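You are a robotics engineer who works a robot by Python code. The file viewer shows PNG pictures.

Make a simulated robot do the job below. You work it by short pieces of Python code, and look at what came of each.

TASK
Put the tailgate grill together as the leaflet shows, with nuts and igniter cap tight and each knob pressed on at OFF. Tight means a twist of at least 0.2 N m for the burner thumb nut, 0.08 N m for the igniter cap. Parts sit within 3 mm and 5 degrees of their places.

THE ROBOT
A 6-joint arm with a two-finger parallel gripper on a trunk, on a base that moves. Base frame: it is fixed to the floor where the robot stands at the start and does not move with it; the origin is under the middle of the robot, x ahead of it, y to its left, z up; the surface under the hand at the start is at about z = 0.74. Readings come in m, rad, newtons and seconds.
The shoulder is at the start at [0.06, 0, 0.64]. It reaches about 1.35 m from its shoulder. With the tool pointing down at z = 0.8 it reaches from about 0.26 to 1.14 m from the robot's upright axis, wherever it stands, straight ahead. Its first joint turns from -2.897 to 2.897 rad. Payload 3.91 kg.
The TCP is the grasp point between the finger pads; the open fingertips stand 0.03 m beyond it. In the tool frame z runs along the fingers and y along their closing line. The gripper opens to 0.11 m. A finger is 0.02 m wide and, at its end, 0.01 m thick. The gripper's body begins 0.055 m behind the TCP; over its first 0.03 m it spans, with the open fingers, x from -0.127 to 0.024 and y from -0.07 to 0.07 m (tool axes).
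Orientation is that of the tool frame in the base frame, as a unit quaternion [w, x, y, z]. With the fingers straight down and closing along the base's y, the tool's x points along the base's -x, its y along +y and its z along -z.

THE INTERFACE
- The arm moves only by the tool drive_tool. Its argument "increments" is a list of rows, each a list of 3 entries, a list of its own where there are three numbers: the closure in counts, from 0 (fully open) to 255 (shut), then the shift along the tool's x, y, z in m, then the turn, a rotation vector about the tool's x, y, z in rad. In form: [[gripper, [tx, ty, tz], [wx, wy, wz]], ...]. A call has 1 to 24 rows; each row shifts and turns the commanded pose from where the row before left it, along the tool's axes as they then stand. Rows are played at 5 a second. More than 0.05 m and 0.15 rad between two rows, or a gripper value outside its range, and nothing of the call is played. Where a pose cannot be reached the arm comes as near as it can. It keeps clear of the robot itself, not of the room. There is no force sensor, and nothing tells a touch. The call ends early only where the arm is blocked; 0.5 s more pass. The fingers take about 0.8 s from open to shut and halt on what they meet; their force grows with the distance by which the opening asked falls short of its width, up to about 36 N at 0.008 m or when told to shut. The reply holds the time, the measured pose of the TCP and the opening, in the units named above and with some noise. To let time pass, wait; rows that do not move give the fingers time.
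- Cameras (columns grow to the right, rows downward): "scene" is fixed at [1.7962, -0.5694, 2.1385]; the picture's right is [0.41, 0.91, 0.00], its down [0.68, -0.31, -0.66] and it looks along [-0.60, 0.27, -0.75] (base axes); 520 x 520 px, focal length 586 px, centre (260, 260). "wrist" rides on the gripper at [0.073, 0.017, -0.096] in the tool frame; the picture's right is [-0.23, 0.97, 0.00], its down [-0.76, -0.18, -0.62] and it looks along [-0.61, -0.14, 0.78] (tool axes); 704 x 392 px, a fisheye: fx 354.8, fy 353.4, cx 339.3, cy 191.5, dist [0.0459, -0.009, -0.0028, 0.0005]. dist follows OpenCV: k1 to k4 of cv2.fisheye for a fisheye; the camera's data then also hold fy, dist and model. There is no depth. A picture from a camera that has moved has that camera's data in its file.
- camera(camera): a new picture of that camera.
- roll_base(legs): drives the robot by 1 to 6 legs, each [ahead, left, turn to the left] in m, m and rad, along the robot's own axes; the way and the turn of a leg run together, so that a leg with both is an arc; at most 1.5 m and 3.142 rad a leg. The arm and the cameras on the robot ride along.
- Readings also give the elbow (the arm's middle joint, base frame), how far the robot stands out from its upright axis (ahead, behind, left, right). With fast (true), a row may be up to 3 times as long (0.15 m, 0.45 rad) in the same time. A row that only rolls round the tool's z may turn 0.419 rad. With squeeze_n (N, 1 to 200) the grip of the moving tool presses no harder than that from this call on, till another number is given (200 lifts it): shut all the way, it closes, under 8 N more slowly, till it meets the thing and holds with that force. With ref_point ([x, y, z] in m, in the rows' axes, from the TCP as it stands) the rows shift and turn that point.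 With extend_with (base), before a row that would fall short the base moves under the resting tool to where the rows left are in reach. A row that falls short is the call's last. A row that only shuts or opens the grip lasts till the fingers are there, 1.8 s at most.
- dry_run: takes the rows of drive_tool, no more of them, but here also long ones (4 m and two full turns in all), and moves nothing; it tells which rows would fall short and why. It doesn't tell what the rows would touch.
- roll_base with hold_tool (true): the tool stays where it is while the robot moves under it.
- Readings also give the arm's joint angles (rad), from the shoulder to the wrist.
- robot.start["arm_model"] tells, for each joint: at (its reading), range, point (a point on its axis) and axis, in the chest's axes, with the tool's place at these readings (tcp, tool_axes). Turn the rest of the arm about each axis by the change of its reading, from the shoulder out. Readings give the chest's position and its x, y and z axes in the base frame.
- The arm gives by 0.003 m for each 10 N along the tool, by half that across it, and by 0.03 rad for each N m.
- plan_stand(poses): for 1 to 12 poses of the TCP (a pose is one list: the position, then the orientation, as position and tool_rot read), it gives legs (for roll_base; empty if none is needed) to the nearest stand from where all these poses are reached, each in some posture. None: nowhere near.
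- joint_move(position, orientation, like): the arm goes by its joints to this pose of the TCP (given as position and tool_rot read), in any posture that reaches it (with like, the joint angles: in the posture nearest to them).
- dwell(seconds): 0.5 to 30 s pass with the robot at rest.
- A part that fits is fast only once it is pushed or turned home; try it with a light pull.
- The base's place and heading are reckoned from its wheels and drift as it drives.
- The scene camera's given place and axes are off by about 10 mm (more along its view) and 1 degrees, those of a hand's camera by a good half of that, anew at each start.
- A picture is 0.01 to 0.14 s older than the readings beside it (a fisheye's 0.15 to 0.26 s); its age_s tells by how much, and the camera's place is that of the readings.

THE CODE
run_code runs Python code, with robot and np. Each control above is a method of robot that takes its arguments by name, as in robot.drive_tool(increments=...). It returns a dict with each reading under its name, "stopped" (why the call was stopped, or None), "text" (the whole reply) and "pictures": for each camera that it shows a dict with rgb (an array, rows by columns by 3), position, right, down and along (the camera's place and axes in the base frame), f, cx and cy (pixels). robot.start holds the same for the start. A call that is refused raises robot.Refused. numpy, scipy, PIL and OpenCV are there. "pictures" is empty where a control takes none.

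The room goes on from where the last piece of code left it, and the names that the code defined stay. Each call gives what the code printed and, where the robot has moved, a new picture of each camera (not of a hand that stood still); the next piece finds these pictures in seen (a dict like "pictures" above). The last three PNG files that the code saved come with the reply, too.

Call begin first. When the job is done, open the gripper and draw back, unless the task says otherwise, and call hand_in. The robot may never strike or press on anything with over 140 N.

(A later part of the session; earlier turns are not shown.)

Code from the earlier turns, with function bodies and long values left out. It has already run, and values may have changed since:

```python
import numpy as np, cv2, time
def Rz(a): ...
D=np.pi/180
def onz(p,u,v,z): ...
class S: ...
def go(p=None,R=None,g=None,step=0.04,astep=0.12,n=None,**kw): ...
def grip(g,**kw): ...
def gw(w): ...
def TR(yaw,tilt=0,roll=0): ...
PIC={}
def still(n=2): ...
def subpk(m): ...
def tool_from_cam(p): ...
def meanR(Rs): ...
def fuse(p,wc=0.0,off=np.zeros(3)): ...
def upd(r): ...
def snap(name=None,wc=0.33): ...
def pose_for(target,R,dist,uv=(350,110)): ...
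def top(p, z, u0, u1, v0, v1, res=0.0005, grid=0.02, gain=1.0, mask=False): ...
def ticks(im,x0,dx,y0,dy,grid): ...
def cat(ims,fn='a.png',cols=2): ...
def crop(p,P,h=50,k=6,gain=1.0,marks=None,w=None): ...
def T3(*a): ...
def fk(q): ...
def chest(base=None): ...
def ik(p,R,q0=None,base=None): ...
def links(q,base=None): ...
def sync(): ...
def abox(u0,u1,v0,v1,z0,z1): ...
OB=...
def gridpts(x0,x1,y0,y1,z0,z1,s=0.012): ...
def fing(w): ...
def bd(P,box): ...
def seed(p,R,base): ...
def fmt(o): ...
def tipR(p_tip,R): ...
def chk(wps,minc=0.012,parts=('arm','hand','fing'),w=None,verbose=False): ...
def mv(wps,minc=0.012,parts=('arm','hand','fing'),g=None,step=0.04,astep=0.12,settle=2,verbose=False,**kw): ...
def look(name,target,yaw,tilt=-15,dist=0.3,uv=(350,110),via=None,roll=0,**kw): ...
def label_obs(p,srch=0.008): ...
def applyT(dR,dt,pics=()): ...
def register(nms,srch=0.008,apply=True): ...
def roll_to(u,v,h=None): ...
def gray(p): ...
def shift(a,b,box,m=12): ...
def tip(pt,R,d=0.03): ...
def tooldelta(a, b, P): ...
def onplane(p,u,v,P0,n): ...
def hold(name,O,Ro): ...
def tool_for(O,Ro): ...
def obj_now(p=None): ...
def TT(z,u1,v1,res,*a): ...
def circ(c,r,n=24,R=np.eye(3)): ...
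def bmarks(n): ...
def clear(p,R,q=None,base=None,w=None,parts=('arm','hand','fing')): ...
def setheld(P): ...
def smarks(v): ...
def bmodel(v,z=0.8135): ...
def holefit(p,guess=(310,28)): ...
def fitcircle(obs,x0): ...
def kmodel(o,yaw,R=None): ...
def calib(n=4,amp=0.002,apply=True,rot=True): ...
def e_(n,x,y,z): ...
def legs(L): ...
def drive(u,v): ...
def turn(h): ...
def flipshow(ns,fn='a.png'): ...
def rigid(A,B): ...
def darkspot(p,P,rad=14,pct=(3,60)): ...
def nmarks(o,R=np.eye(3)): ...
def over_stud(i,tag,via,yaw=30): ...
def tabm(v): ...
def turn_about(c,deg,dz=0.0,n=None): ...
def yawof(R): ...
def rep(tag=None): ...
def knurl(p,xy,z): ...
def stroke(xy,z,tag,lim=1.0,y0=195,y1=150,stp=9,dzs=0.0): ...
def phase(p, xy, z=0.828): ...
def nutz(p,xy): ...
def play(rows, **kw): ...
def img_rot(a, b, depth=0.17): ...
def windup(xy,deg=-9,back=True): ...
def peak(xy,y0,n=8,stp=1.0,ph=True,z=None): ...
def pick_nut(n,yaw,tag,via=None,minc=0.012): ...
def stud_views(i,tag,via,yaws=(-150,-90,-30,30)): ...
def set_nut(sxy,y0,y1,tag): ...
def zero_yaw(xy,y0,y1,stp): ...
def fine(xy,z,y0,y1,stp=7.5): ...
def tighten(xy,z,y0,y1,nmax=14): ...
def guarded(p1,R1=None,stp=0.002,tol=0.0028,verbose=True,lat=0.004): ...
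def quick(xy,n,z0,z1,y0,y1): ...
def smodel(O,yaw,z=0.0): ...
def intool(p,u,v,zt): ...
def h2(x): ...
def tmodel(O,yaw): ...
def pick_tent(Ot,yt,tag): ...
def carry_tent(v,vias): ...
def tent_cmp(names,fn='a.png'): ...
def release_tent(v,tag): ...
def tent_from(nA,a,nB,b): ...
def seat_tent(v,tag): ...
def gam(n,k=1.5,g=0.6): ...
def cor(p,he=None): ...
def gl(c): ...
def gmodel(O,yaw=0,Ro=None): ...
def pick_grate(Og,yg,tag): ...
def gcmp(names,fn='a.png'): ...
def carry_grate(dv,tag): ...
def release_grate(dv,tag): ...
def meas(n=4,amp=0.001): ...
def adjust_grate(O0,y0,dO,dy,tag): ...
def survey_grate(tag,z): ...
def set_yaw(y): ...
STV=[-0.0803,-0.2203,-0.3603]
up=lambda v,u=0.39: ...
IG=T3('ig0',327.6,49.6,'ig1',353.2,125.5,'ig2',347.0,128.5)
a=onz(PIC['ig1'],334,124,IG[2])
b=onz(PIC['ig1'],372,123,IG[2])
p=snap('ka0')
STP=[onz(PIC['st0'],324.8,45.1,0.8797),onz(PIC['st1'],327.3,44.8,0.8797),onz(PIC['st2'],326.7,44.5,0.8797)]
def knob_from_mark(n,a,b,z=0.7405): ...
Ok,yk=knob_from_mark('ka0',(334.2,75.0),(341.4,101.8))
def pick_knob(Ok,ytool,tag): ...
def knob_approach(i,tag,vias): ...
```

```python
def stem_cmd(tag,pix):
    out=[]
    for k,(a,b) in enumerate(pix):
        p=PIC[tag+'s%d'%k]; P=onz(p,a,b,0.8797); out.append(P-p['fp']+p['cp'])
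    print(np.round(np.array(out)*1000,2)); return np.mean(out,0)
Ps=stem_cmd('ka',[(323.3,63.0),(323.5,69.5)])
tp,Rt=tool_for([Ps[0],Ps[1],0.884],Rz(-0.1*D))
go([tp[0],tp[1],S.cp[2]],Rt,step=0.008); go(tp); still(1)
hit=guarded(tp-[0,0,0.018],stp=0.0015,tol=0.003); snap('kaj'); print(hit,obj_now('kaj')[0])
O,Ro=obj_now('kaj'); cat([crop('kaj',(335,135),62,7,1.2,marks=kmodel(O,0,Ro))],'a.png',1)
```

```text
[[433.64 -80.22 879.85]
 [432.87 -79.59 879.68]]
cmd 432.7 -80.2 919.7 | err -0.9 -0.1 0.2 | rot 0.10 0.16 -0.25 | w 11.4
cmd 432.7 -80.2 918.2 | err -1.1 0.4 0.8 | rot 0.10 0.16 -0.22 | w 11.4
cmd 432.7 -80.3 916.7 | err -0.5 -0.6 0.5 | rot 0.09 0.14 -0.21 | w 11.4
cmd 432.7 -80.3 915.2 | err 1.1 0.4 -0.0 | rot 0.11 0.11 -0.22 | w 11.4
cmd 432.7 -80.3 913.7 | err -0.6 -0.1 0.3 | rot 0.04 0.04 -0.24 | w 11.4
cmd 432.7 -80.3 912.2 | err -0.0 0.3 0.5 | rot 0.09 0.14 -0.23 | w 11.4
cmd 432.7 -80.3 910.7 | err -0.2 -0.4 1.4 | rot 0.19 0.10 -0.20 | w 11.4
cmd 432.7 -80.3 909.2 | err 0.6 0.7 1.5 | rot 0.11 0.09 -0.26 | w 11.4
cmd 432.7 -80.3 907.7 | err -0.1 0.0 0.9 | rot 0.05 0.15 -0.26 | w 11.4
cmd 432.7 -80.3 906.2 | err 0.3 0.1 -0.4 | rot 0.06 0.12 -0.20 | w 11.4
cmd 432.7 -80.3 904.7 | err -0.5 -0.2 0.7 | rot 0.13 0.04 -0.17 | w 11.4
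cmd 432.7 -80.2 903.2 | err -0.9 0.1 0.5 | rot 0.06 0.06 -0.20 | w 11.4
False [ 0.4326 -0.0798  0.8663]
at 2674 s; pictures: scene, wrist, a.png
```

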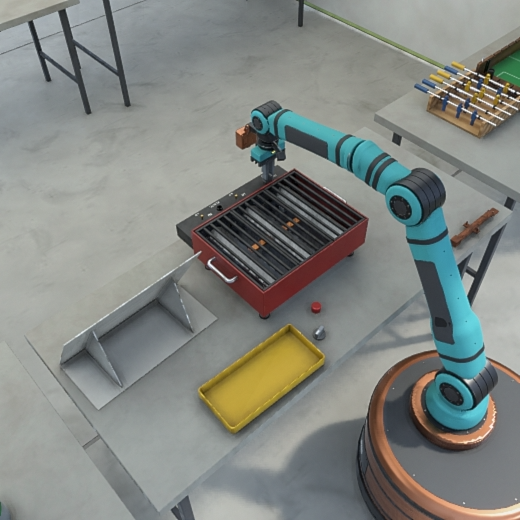

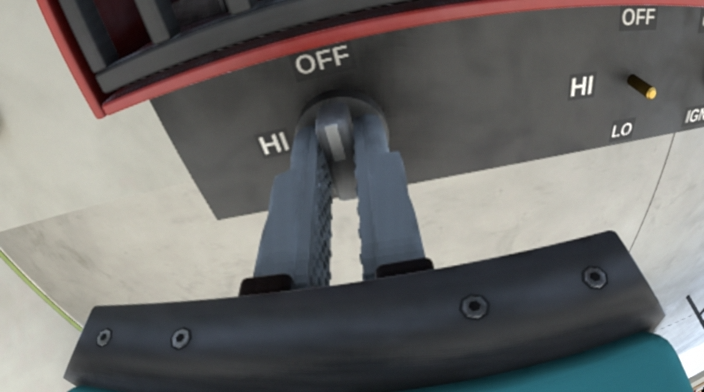

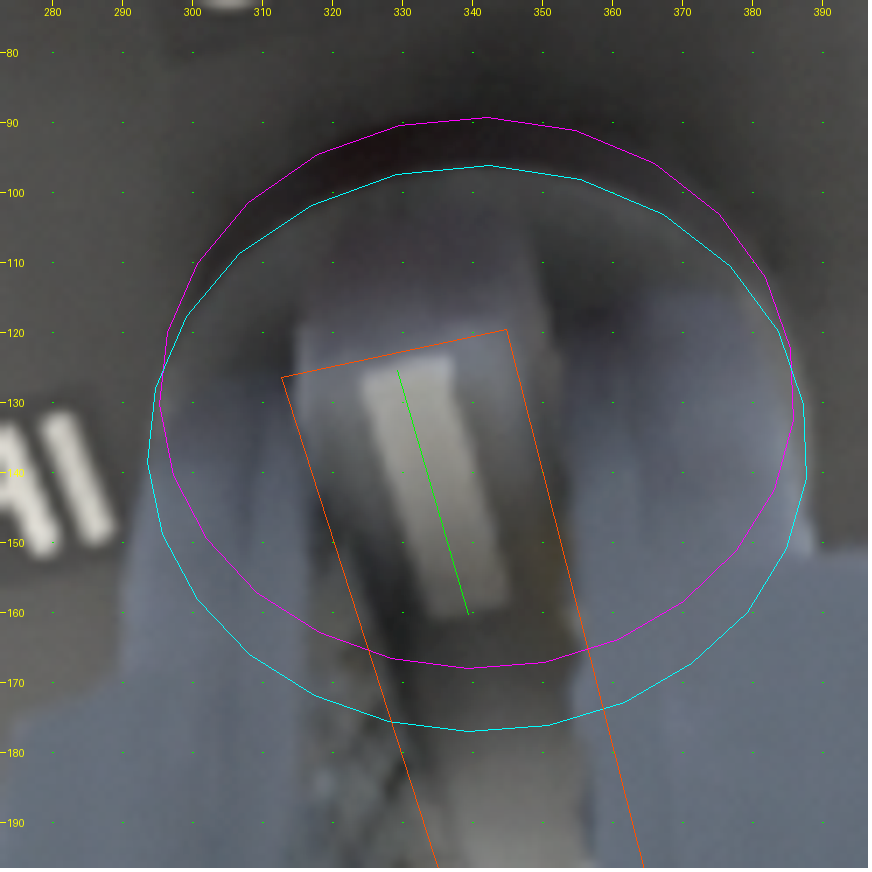

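```python
hit=guarded(S.cp-[0,0,0.007],stp=0.001,tol=0.0045); snap('kak'); print(hit,obj_now('kak')[0])
cat([crop(n,(330,100),70,5,1.3) for n in ['kaj','kak']],'a.png',2)
```

```text
cmd 432.7 -80.2 902.2 | err -0.1 -0.1 2.1 | rot 0.07 0.05 -0.20 | w 11.4
cmd 432.7 -80.2 901.2 | err -0.1 -0.1 3.1 | rot 0.07 0.01 -0.20 | w 11.4
cmd 432.7 -80.2 900.2 | err -0.1 -0.1 4.1 | rot 0.06 0.04 -0.20 | w 11.4
cmd 432.7 -80.2 899.2 | err -0.1 -0.1 5.1 | rot 0.08 0.05 -0.21 | w 11.4
True [ 0.4331 -0.0799  0.867 ]
at 2677 s; pictures: scene, wrist, a.png
```

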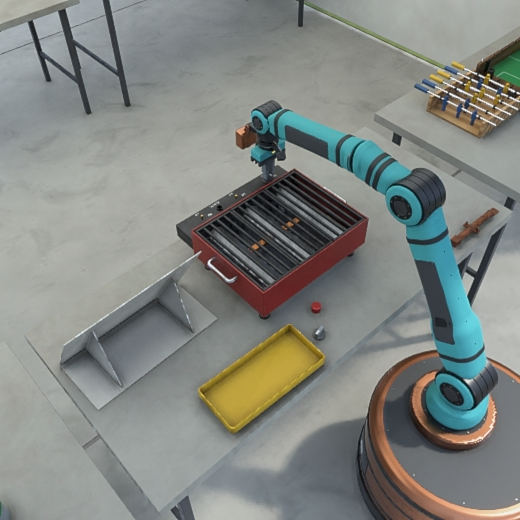

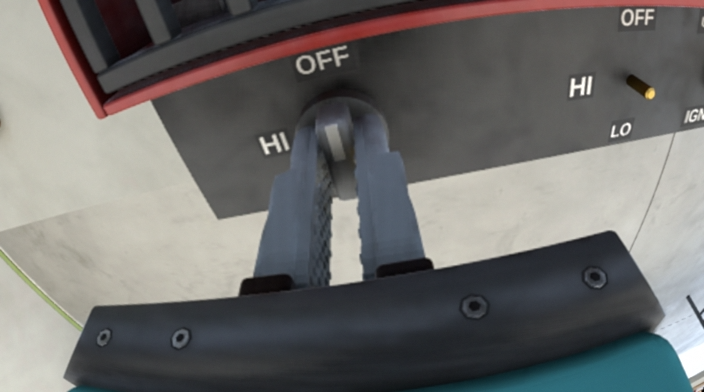

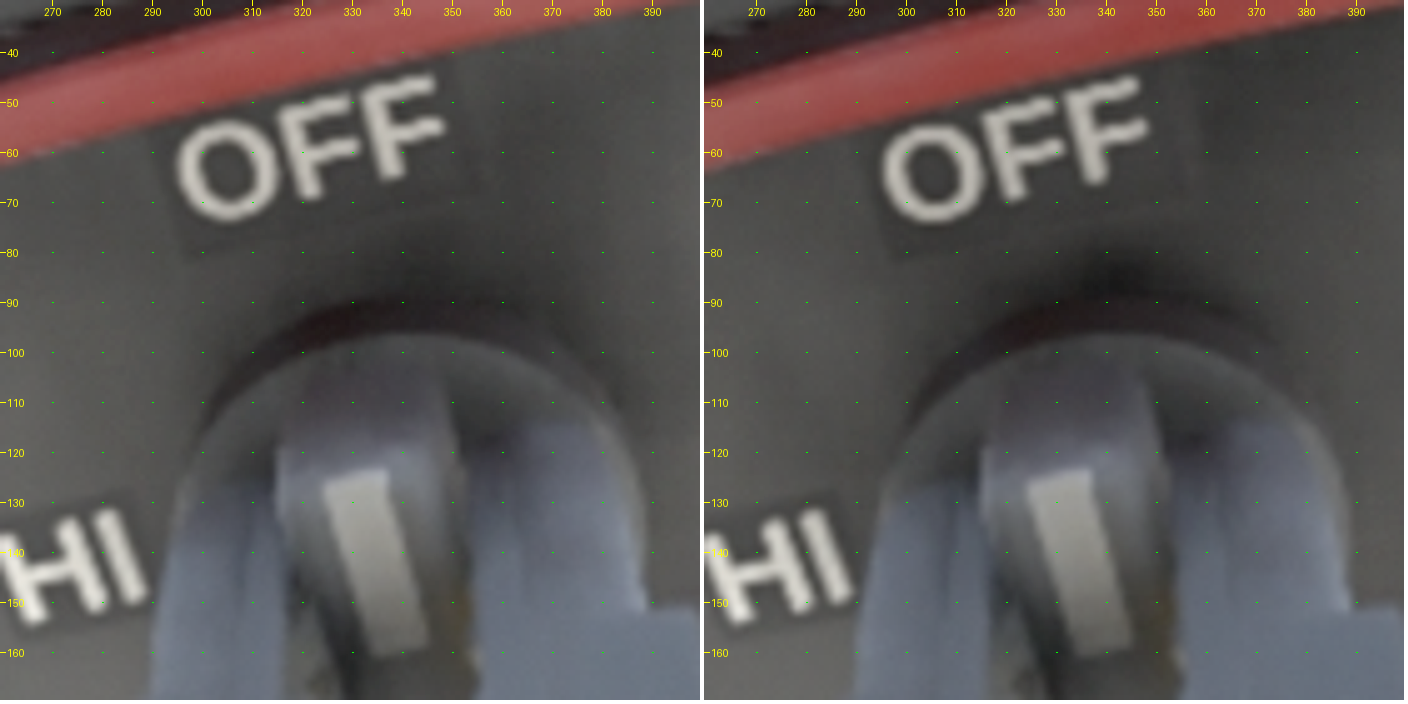

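```python
def flow(a,b,box=(230,20,420,80)):
    x0,y0,x1,y1=box; A=cv2.cvtColor(PIC[a]['rgb'],cv2.COLOR_RGB2GRAY).astype(np.float32); B=cv2.cvtColor(PIC[b]['rgb'],cv2.COLOR_RGB2GRAY).astype(np.float32)
    Wm=np.eye(2,3,dtype=np.float32); Wm[0,2]=x0; Wm[1,2]=y0
    try: _,Wm=cv2.findTransformECC(A[y0:y1,x0:x1],B,Wm,cv2.MOTION_TRANSLATION,(3,60,1e-5),None,3)
    except Exception as e: return None
    return np.round([Wm[0,2]-x0,Wm[1,2]-y0],2)
def push_pull(tag,zc,seq):
    for i,dz in enumerate(seq):
        go([S.cp[0],S.cp[1],zc+dz*0.001],step=0.002); still(2); snap(tag+'p%d'%i)
        print('cmd %+.1f meas %+.1f'%(dz,(S.mp[2]-zc)*1000),'label',flow(tag+'p0',tag+'p%d'%i,(285,35,360,85)),'mark',flow(tag+'p0',tag+'p%d'%i,(318,112,350,168)))
push_pull('ka',0.9042,[-5,-8,-3,0,1,2,2.5,0,-5,0])
```

```text
cmd -5.0 meas +0.0 label [0. 0.] mark [-0.01 -0.  ]
cmd -8.0 meas +0.0 label [0.02 0.01] mark [0.02 0.02]
cmd -3.0 meas +0.1 label [ 0.02 -0.03] mark [0.01 0.05]
cmd +0.0 meas +0.1 label [ 0.01 -0.07] mark [0.   0.05]
cmd +1.0 meas +0.0 label [ 0.02 -0.08] mark [-0.03  0.06]
cmd +2.0 meas +0.0 label [ 0.04 -0.08] mark [-0.02  0.06]
cmd +2.5 meas +0.1 label [ 0.03 -0.08] mark [0.02 0.06]
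cmd +0.0 meas +0.1 label [ 0.04 -0.09] mark [0.   0.03]
cmd -5.0 meas +0.1 label [ 0.01 -0.04] mark [-0.01 -0.01]
cmd +0.0 meas +0.1 label [ 0.02 -0.09] mark [0.01 0.05]
at 2688 s; pictures: scene, wrist
```

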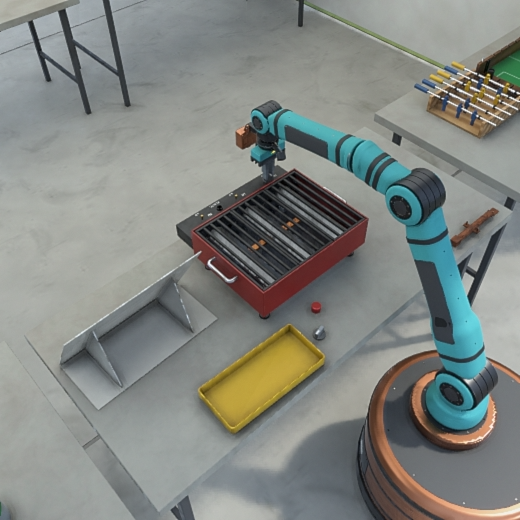

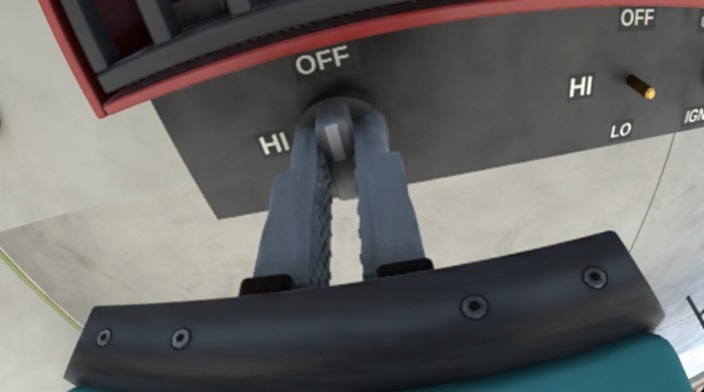

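```python
def knob_release(i,tag):
    grip(gw(0.03)); still(2); S.held=None
    go(S.cp+[0,0,0.04],step=0.012); still(1)
    OB['knob%d'%i]=abox(0.414,0.453,STV[i]-0.019,STV[i]+0.019,0.865,0.893)
    look(tag+'v',[0.4335,STV[i],0.892],180,0,0.14,(330,55),verbose=True)
    return top(tag+'v',0.8925,0.395,0.47,STV[i]-0.04,STV[i]+0.04,0.000125,grid=0.005,gain=1.3)
im=knob_release(0,'ka'); cat([im],'a.png',1)
mv([([0.45,-0.05,0.98],S.cR),([0.5,0.36,0.96],TR(170,-10))],verbose=True)
look('kc0',[0.505,0.385,0.765],160,-12,0.2,(335,65),verbose=True)
cat([top('kc0',0.7662,0.47,0.54,0.35,0.42,0.000125,grid=0.005,gain=1.2)],'b.png',1)
```

```text
clear: arm 90(table) hand 95(knob0) fing 10(knob0)
Traceback (most recent call last):
  File "code188", line 6, in knob_release
    look(tag+'v',[0.4335,STV[i],0.892],180,0,0.14,(330,55),verbose=True)
    ~~~~^^^^^^^^^^^^^^^^^^^^^^^^^^^^^^^^^^^^^^^^^^^^^^^^^^^^^^^^^^^^^^^^
  File "code32", line 24, in look
    mv((via or [])+[(tp,R)],**kw); return snap(name)
    ~~^^^^^^^^^^^^^^^^^^^^^^^^^^^
  File "code32", line 18, in mv
    chk(wps,minc,parts,None if g is None else max(S.w,0.11*(1-g/255)),verbose)
    ~~~^^^^^^^^^^^^^^^^^^^^^^^^^^^^^^^^^^^^^^^^^^^^^^^^^^^^^^^^^^^^^^^^^^^^^^^
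  File "code32", line 15, in chk
    if v[0]<minc: raise RuntimeError('clearance %s %s'%(k,v))
                  ^^^^^^^^^^^^^^^^^^^^^^^^^^^^^^^^^^^^^^^^^^^
RuntimeError: clearance fing (np.float64(0.010492632768119042), 'knob0', array([ 0.401 , -0.0773,  0.9331]))
at 2690 s; pictures: scene, wrist
```

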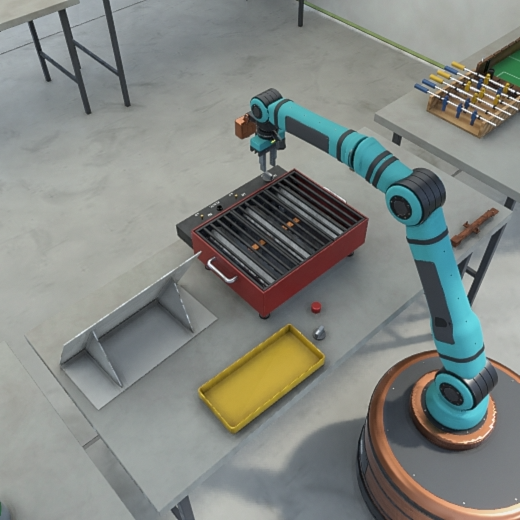

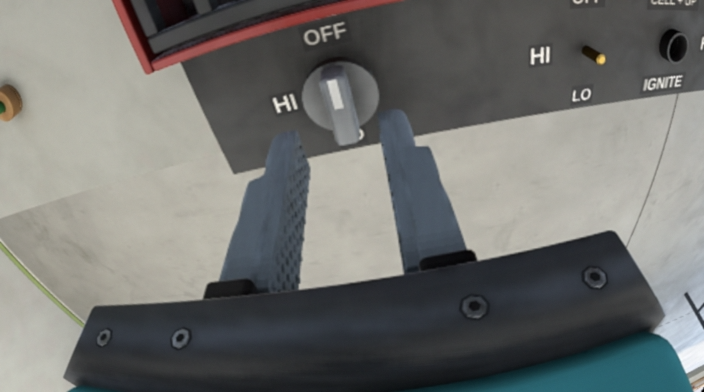

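```python
def knob_release(i,tag):
    grip(gw(0.03)); still(2); S.held=None
    go(S.cp+[0,0,0.04],step=0.012); still(1)
    OB['knob%d'%i]=abox(0.414,0.453,STV[i]-0.019,STV[i]+0.019,0.865,0.893)
    snap(tag+'v')
    return top(tag+'v',0.8925,0.395,0.47,STV[i]-0.04,STV[i]+0.04,0.000125,grid=0.005,gain=1.3)
snap('kav'); cat([top('kav',0.8925,0.395,0.47,STV[0]-0.04,STV[0]+0.04,0.000125,grid=0.005,gain=1.3)],'a.png',1)
mv([([0.45,-0.05,0.98],S.cR),([0.5,0.36,0.96],TR(170,-10))],verbose=True)
look('kc0',[0.505,0.385,0.765],160,-12,0.2,(335,65),verbose=True)
cat([top('kc0',0.7662,0.47,0.54,0.35,0.42,0.000125,grid=0.005,gain=1.2)],'b.png',1)
```

```text
clear: arm 80(table) hand 117(wallF) fing 39(knob0)
clear: arm 60(table) hand 94(tabL) fing 47(batt)
at 2696 s; pictures: scene, wrist, a.png, b.png
```

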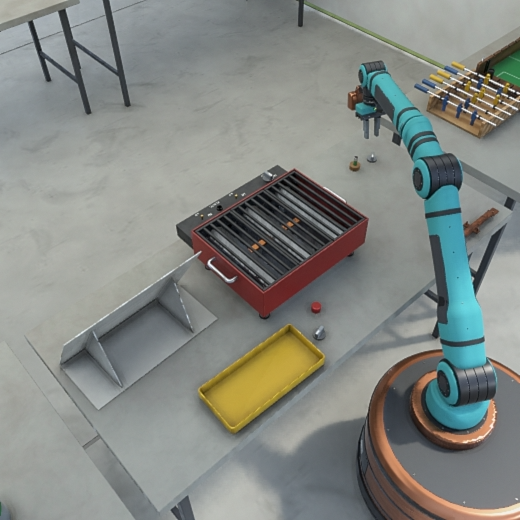

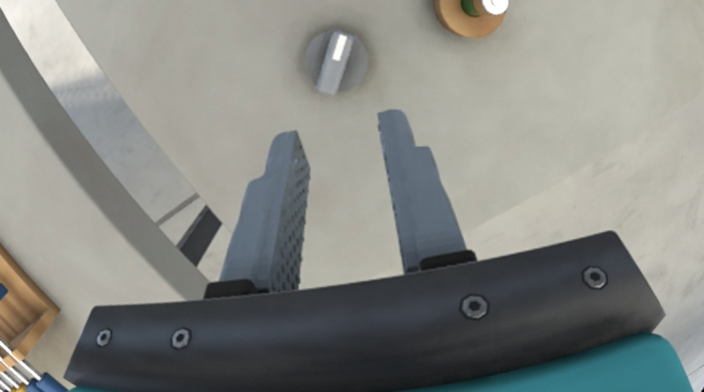

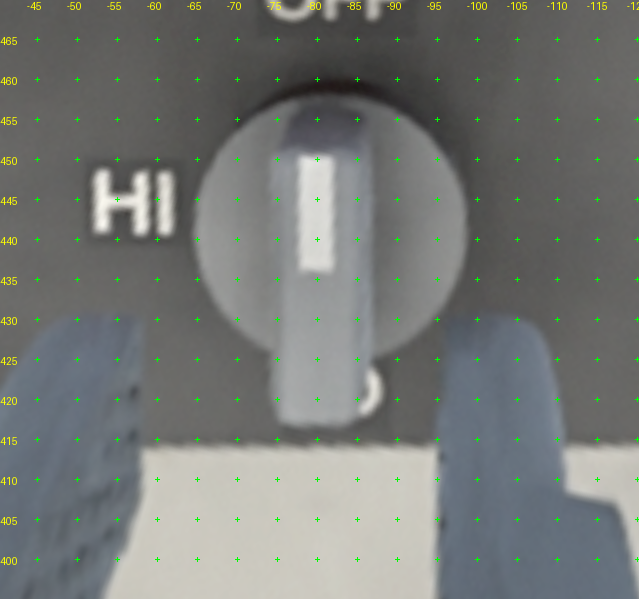

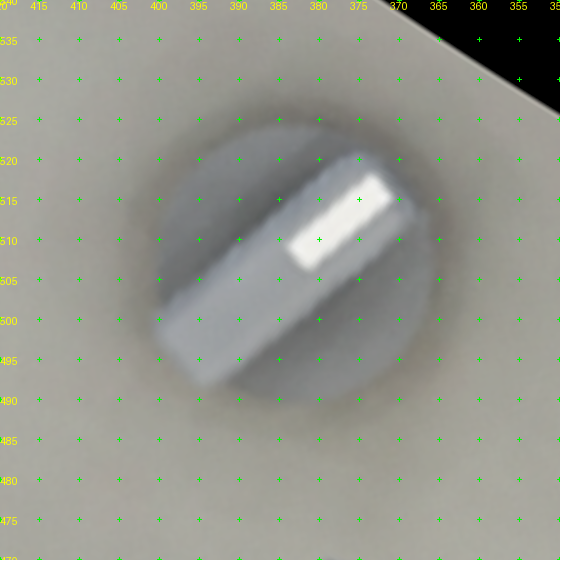

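```python
Ok=np.array([0.5058,0.3849,0.7405]); yk=-49.6
chk([([Ok[0],Ok[1],0.85],TR(yk+180)),([Ok[0],Ok[1],0.7775],TR(yk+180))],0.0,('arm','hand'),None,True)
mv([([Ok[0],Ok[1],0.88],TR(yk+180)),([Ok[0],Ok[1],0.82],TR(yk+180))],g=gw(0.035),verbose=True); calib(4); p=snap('kc1')
cat([crop(p,Ok+[0,0,0.015],55,7,1.2,marks=kmodel(Ok,yk))],'b.png',1)
```

```text
clear: arm 71(table) hand 28(batt)
clear: arm 71(table) hand 70(batt) fing 33(batt)
calib mm [-0.22  0.15  0.24] deg [ 0.1  -0.09 -0.16]
at 2703 s; pictures: scene, wrist, b.png
```

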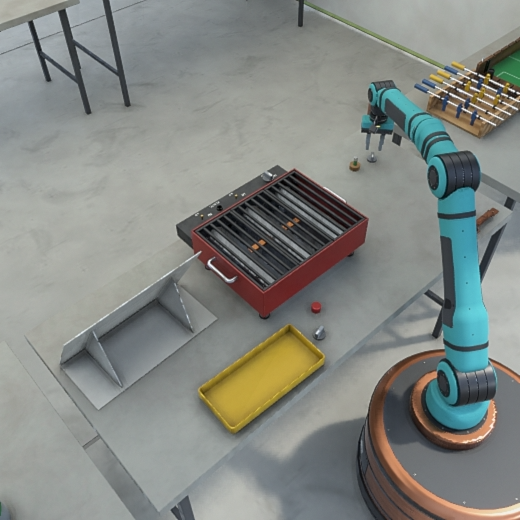

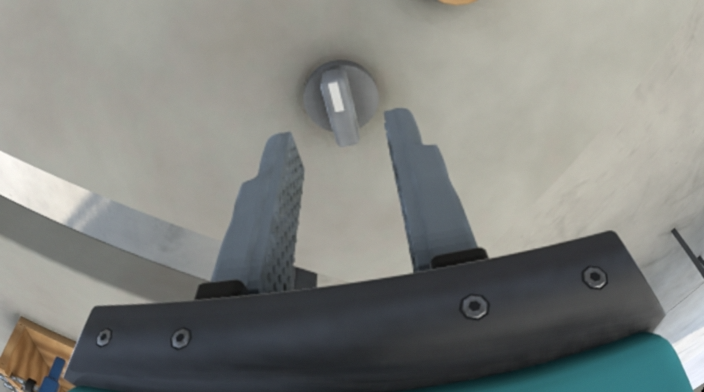

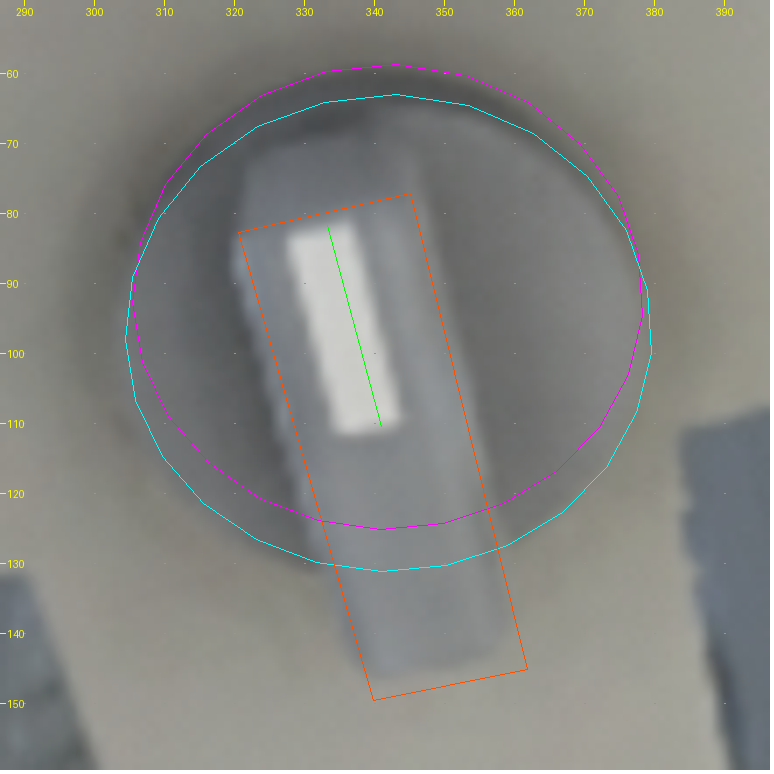

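```python
Ok,yk2=knob_from_mark('kc1',(332.0,82.2),(339.0,110.8))
pick_knob(Ok,yk2+180,'kc')
cat([crop(n,(335,135),50,7,1.2) for n in ['kal','kcl']],'b.png',2); print(flow('kal','kcl',(318,112,350,168)))
```

```text
[0.5066 0.3856 0.7405] -50.90706872871388 0.014377792383222732
calib mm [ 0.19 -0.57 -0.28] deg [ 0.02 -0.21 -0.08]
cmd 506.5 385.6 781.3 | err -0.2 -0.4 0.8 | rot -0.00 -0.18 -0.09 | w 35.1
cmd 506.5 385.6 777.5 | err -0.1 -0.2 0.3 | rot -0.02 -0.19 -0.12 | w 35.1
0.0117
0.0117
[1.13 2.57]
at 2713 s; pictures: scene, wrist, a.png, b.png
```

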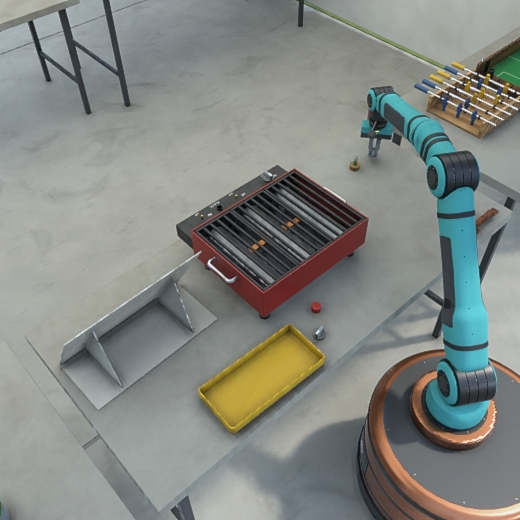

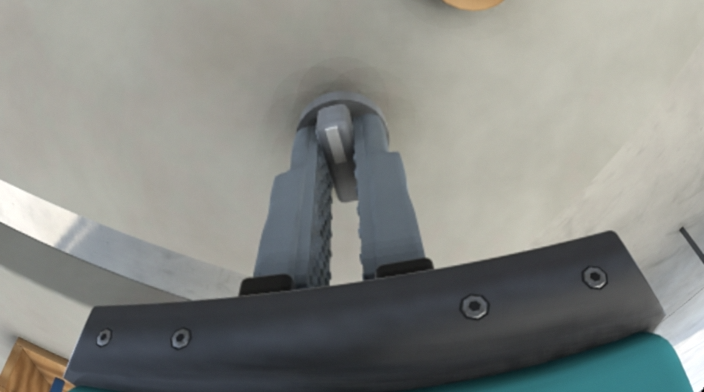

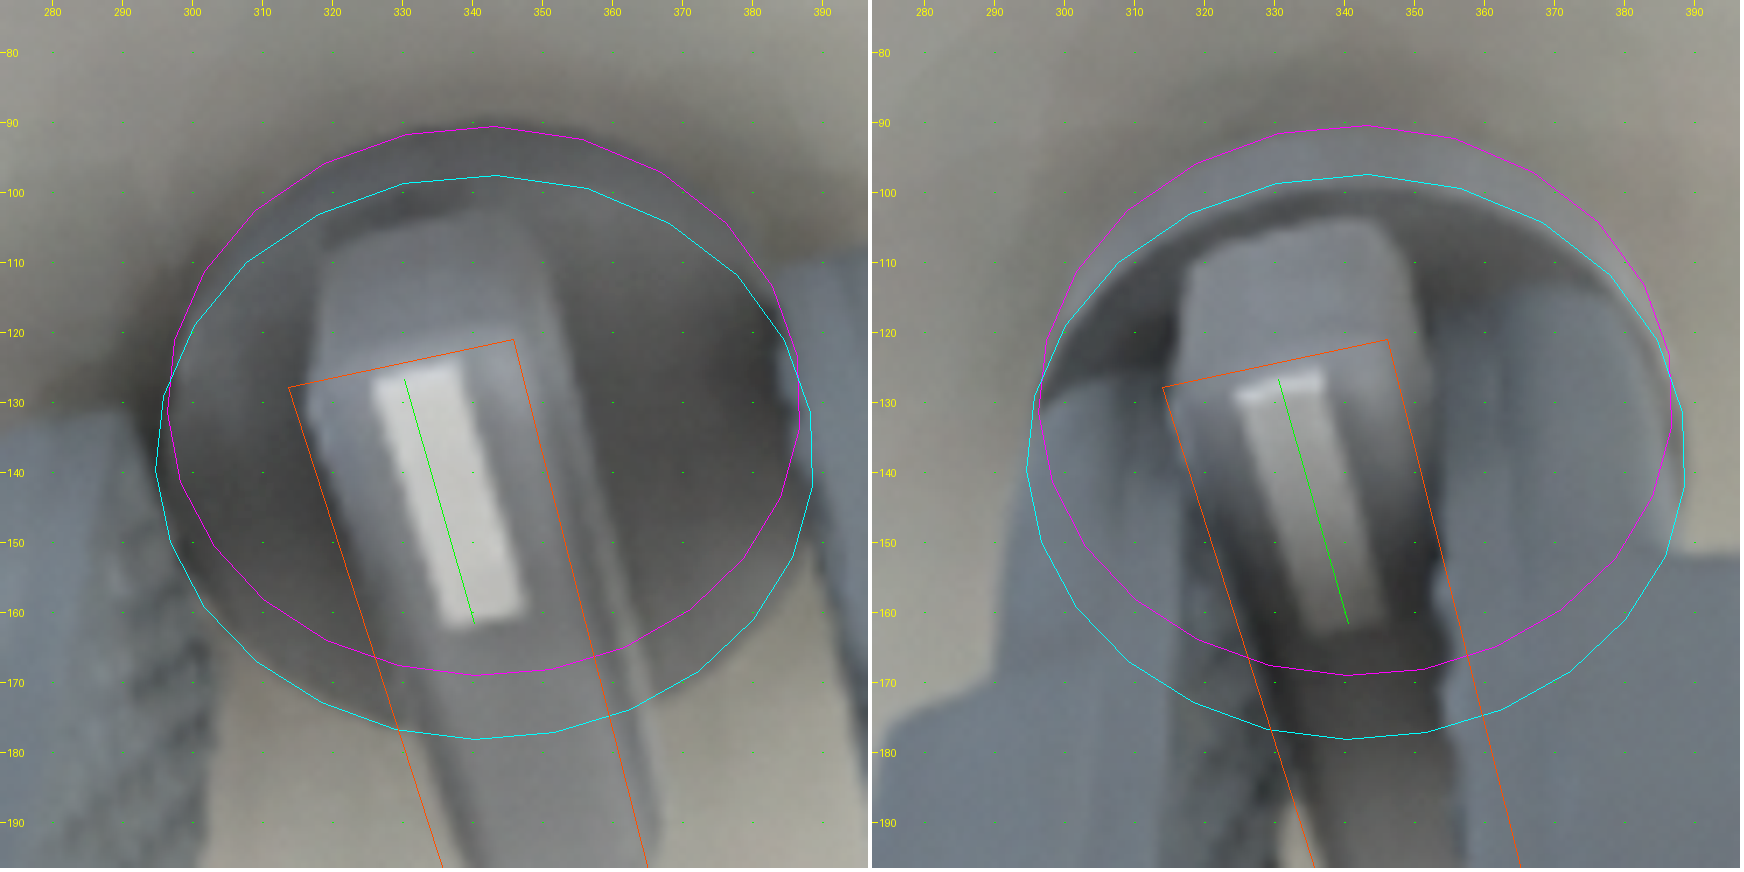

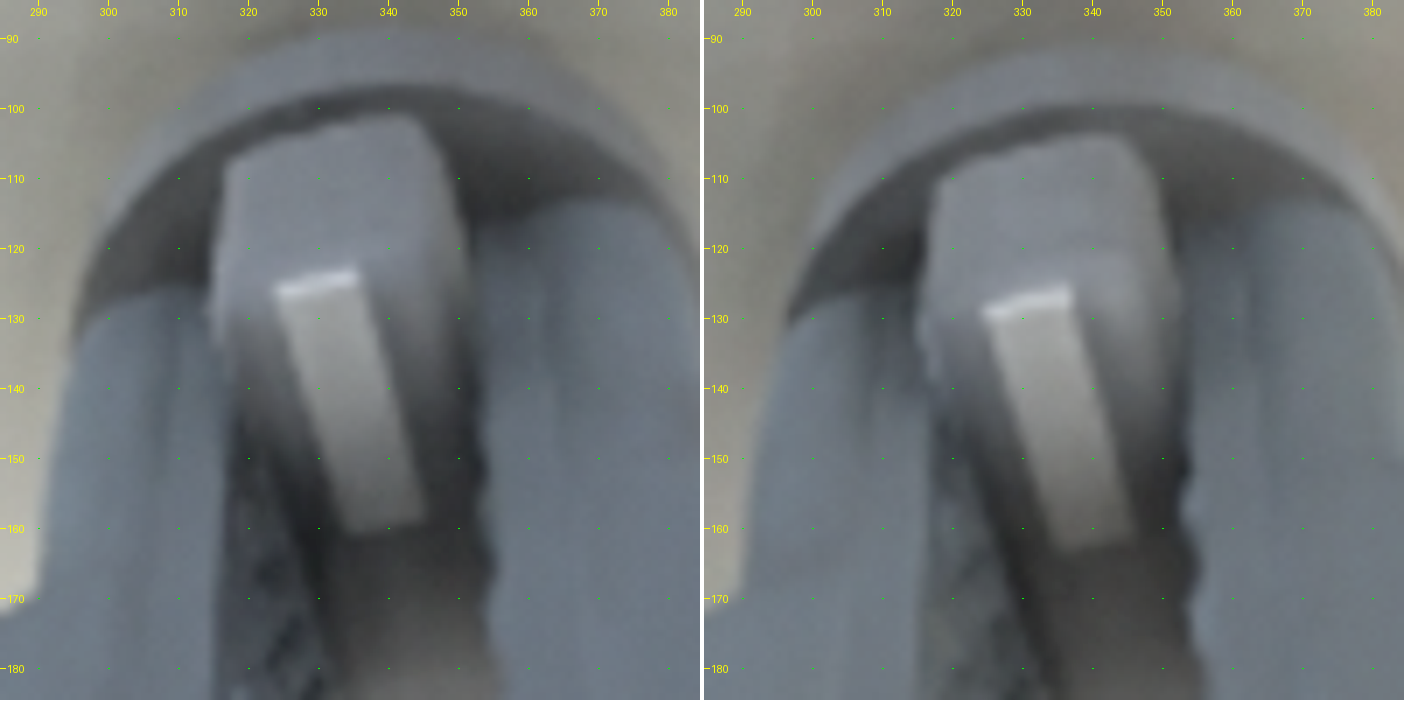

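```python
S.ho=np.array([-0.0004,-0.0002,0.0369])
knob_approach(1,'kc',[([S.cp[0],S.cp[1],0.90],S.cR),([0.48,0.15,0.98],TR(160)),([0.43,-0.15,0.98],TR(180))])
```

```text
clear: arm 87(table) hand 68(batt) fing 20(stem1) held 8(stem1)
calib mm [1.07 0.28 1.15] deg [-0.15 -0.16 -0.12]
at 2726 s; pictures: scene, wrist, a.png
```

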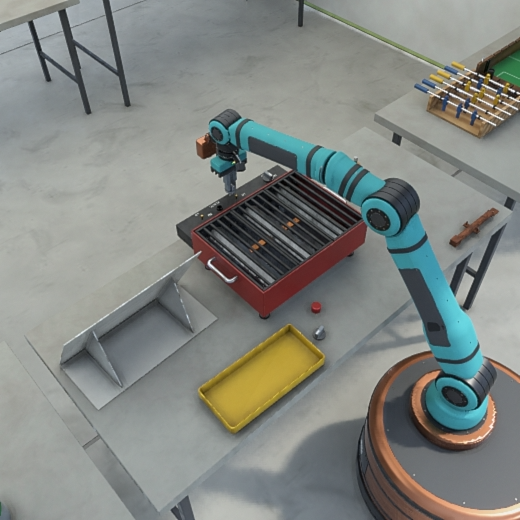

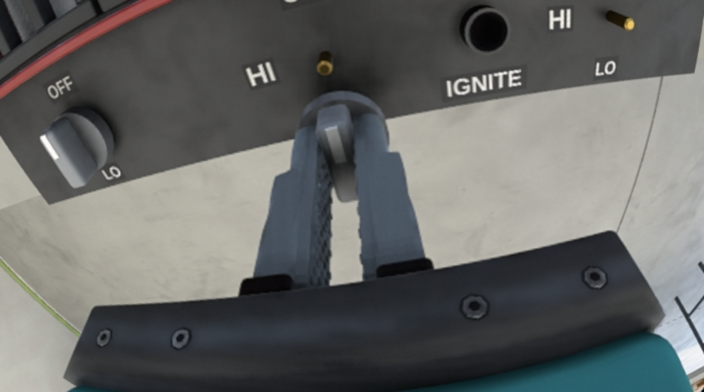

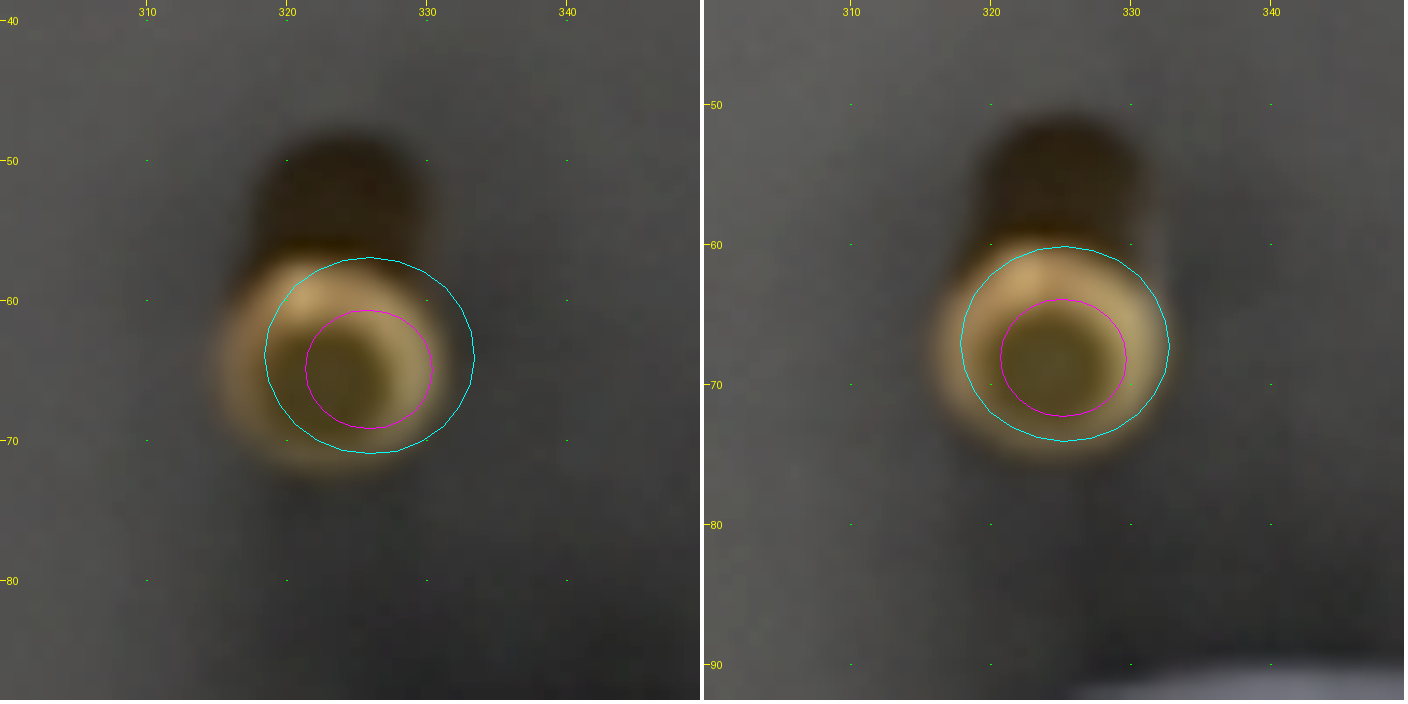

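```python
def knob_down(tag,pix):
    Ps=stem_cmd(tag,pix)
    tp,Rt=tool_for([Ps[0],Ps[1],0.884],Rz(-0.1*D))
    go([tp[0],tp[1],S.cp[2]],Rt,step=0.008); go(tp); still(1)
    hit=guarded(tp-[0,0,0.021],stp=0.0015,tol=0.0033); snap(tag+'j'); print(hit,obj_now(tag+'j')[0])
    cat([crop(n,(330,100),70,5,1.3) for n in ['kak',tag+'j']],'a.png',2)
knob_down('kc',[(323.0,65.8),(324.3,68.7)])
```

```text
[[ 433.55 -219.97  879.68]
 [ 434.11 -220.16  879.31]]
cmd 434.3 -220.3 919.4 | err -1.2 0.4 0.8 | rot -0.14 -0.10 -0.12 | w 11.7
cmd 434.3 -220.3 917.9 | err -1.5 0.7 0.2 | rot -0.15 -0.16 -0.15 | w 11.7
cmd 434.3 -220.3 916.4 | err -0.7 1.2 -0.2 | rot -0.09 -0.11 -0.15 | w 11.7
cmd 434.3 -220.3 914.9 | err -1.0 0.1 1.0 | rot -0.14 -0.13 -0.16 | w 11.7
cmd 434.3 -220.3 913.4 | err -1.1 0.2 0.5 | rot -0.13 -0.17 -0.14 | w 11.7
cmd 434.3 -220.3 911.9 | err -0.0 0.1 0.5 | rot -0.05 -0.09 -0.14 | w 11.7
cmd 434.3 -220.3 910.4 | err 0.2 0.9 0.4 | rot -0.19 -0.15 -0.15 | w 11.7
cmd 434.3 -220.3 908.9 | err -0.8 0.5 0.2 | rot -0.16 -0.15 -0.15 | w 11.7
cmd 434.3 -220.3 907.4 | err -0.4 -0.6 0.2 | rot -0.17 -0.10 -0.06 | w 11.7
cmd 434.3 -220.3 905.9 | err -1.0 -0.4 0.1 | rot -0.18 -0.14 -0.12 | w 11.7
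cmd 434.3 -220.3 904.4 | err -0.5 0.1 0.4 | rot -0.05 0.01 -0.15 | w 11.7
cmd 434.3 -220.3 902.9 | err -0.5 0.0 1.9 | rot -0.12 0.00 -0.15 | w 11.7
cmd 434.3 -220.3 901.4 | err -0.5 0.1 3.4 | rot -0.13 0.01 -0.15 | w 11.7
True [ 0.4333 -0.2201  0.8679]
at 2738 s; pictures: scene, wrist, a.png
```

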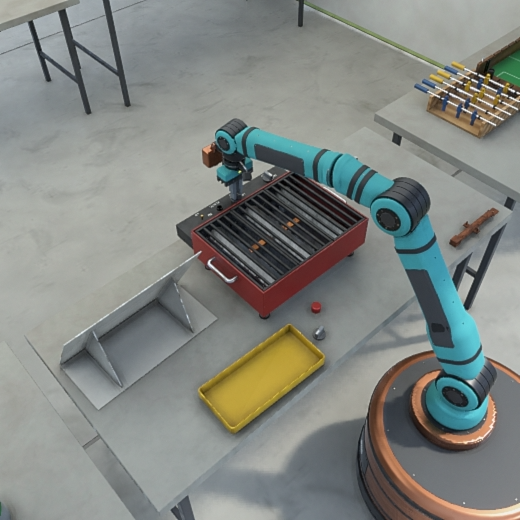

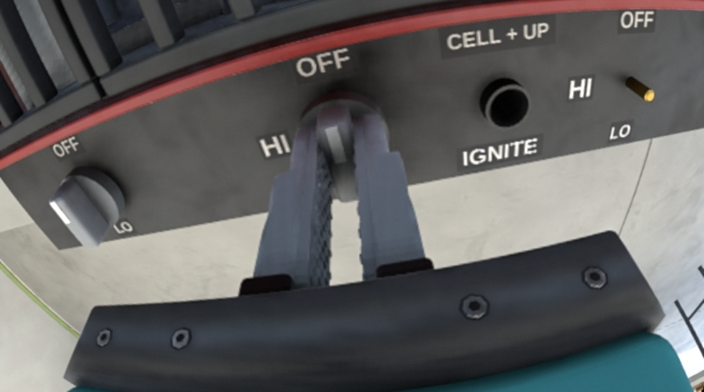

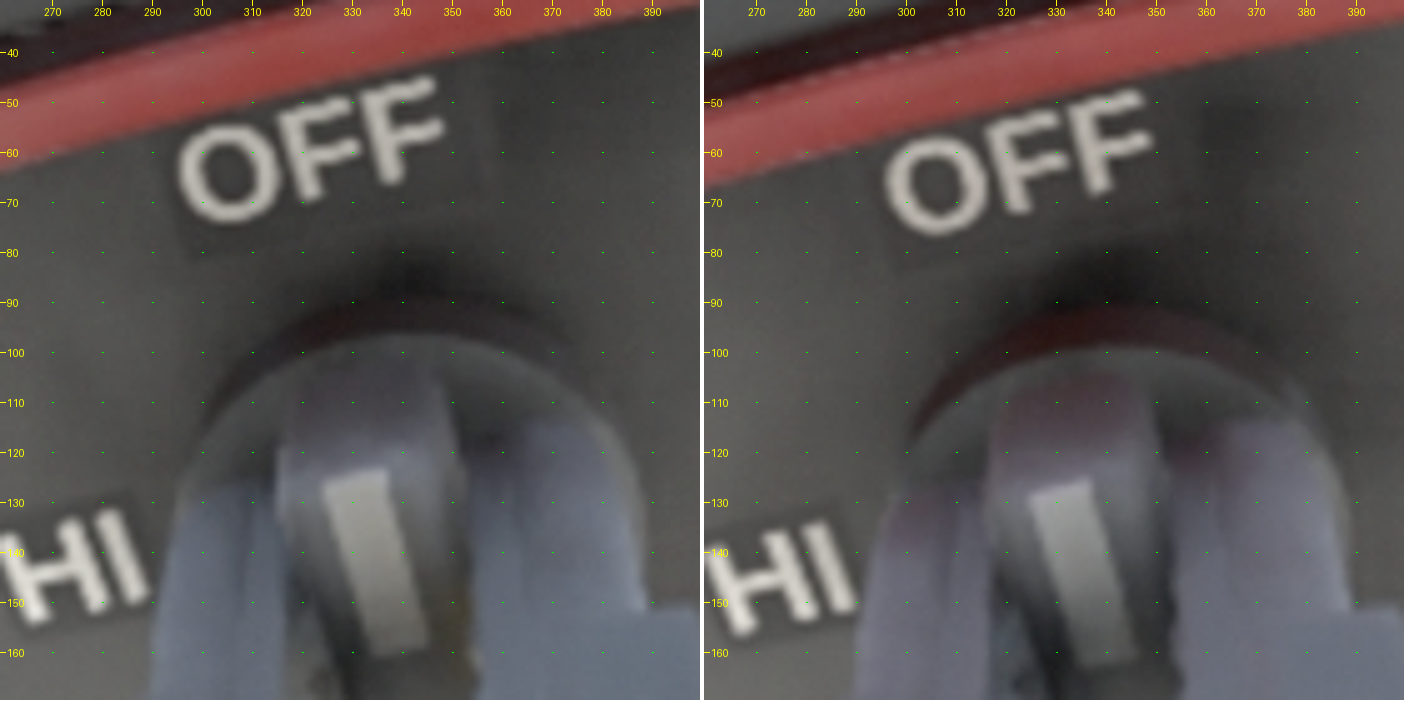

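```python
push_pull('kc',0.9045,[-5,-8,-3,0,1.5,2.5,0,-5,0])
```

```text
cmd -5.0 meas +0.3 label [0.   0.01] mark [-0.  0.]
cmd -8.0 meas +0.3 label [-0.01  0.02] mark [-0.02  0.07]
cmd -3.0 meas +0.3 label [-0.03 -0.02] mark [-0.03  0.07]
cmd +0.0 meas +0.3 label [-0.03 -0.05] mark [-0.04  0.11]
cmd +1.5 meas +0.3 label [-0.01 -0.06] mark [0.08 0.12]
cmd +2.5 meas +0.3 label [-0.02 -0.05] mark [0.06 0.09]
cmd +0.0 meas +0.3 label [-0.02 -0.04] mark [0.06 0.05]
cmd -5.0 meas +0.3 label [-0.01  0.01] mark [-0.   -0.04]
cmd +0.0 meas +0.3 label [-0.07  0.04] mark [0.01 0.02]
at 2748 s; pictures: scene, wrist
```

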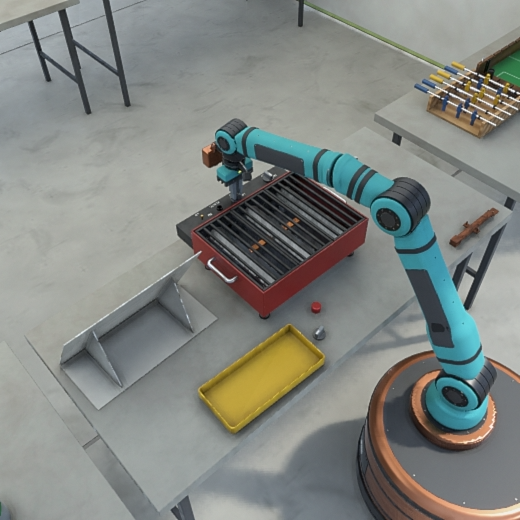

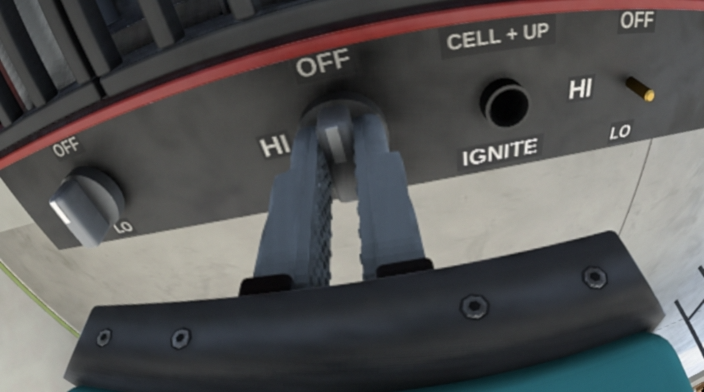

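```python
cat([knob_release(1,'kc')],'a.png',1)
OB['cap']=abox(0.848,0.882,-0.292,-0.258,0.74,0.765)
mv([([0.45,-0.22,1.0],S.cR),([0.93,-0.30,1.02],TR(180,-10))],verbose=True)
look('kb0',[0.935,-0.335,0.765],230,-12,0.2,(335,65),verbose=True,via=[([0.94,-0.33,1.0],TR(230,-12))])
cat([top('kb0',0.7662,0.9,0.97,-0.37,-0.30,0.000125,grid=0.005,gain=1.2)],'b.png',1)
```

```text
clear: arm 104(table) hand 118(wallF) fing 40(knob1)
clear: arm 82(wallB) hand -0(Gall) fing 51(scrap)
Traceback (most recent call last):
  File "code195", line 5, in <module>
    look('kb0',[0.935,-0.335,0.765],230,-12,0.2,(335,65),verbose=True,via=[([0.94,-0.33,1.0],TR(230,-12))])
    ~~~~^^^^^^^^^^^^^^^^^^^^^^^^^^^^^^^^^^^^^^^^^^^^^^^^^^^^^^^^^^^^^^^^^^^^^^^^^^^^^^^^^^^^^^^^^^^^^^^^^^^
  File "code32", line 24, in look
    mv((via or [])+[(tp,R)],**kw); return snap(name)
    ~~^^^^^^^^^^^^^^^^^^^^^^^^^^^
  File "code32", line 18, in mv
    chk(wps,minc,parts,None if g is None else max(S.w,0.11*(1-g/255)),verbose)
    ~~~^^^^^^^^^^^^^^^^^^^^^^^^^^^^^^^^^^^^^^^^^^^^^^^^^^^^^^^^^^^^^^^^^^^^^^^
  File "code32", line 15, in chk
    if v[0]<minc: raise RuntimeError('clearance %s %s'%(k,v))
                  ^^^^^^^^^^^^^^^^^^^^^^^^^^^^^^^^^^^^^^^^^^^
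RuntimeError: clearance hand (np.float64(-0.00040966928299779326), 'Gall', array([ 0.9167, -0.3583,  0.8575]))
at 2755 s; pictures: scene, wrist, a.png
```

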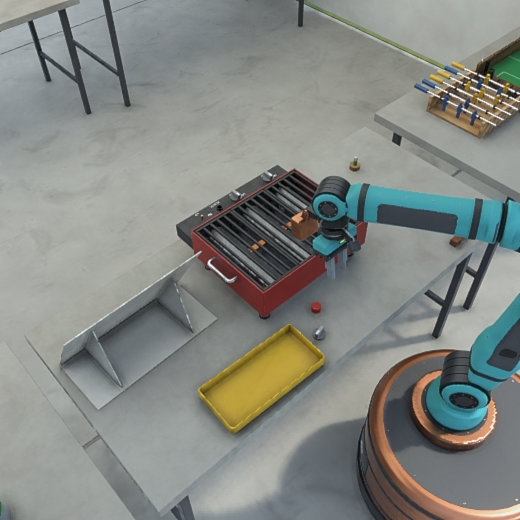

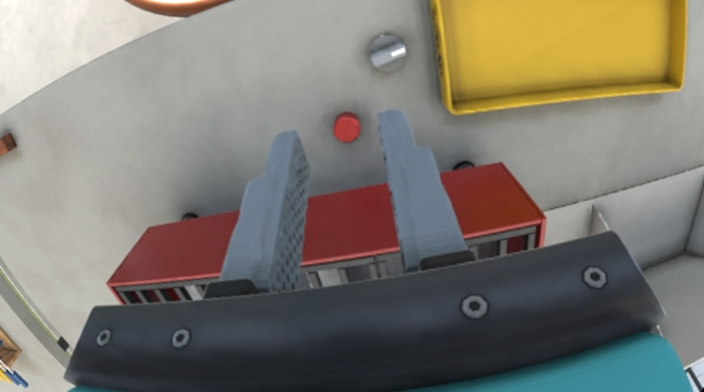

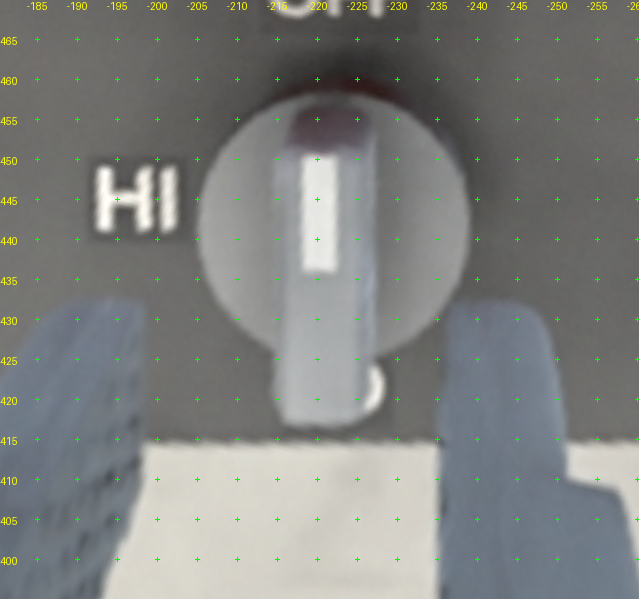

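```python
snap('kb0')
cat([top('kb0',0.7662,0.9,0.97,-0.37,-0.30,0.000125,grid=0.005,gain=1.2),top('kb0',0.76,0.83,0.90,-0.31,-0.24,0.000125,grid=0.005,gain=1.2)],'b.png',2)
```

```text
at 2755 s; pictures: b.png
```

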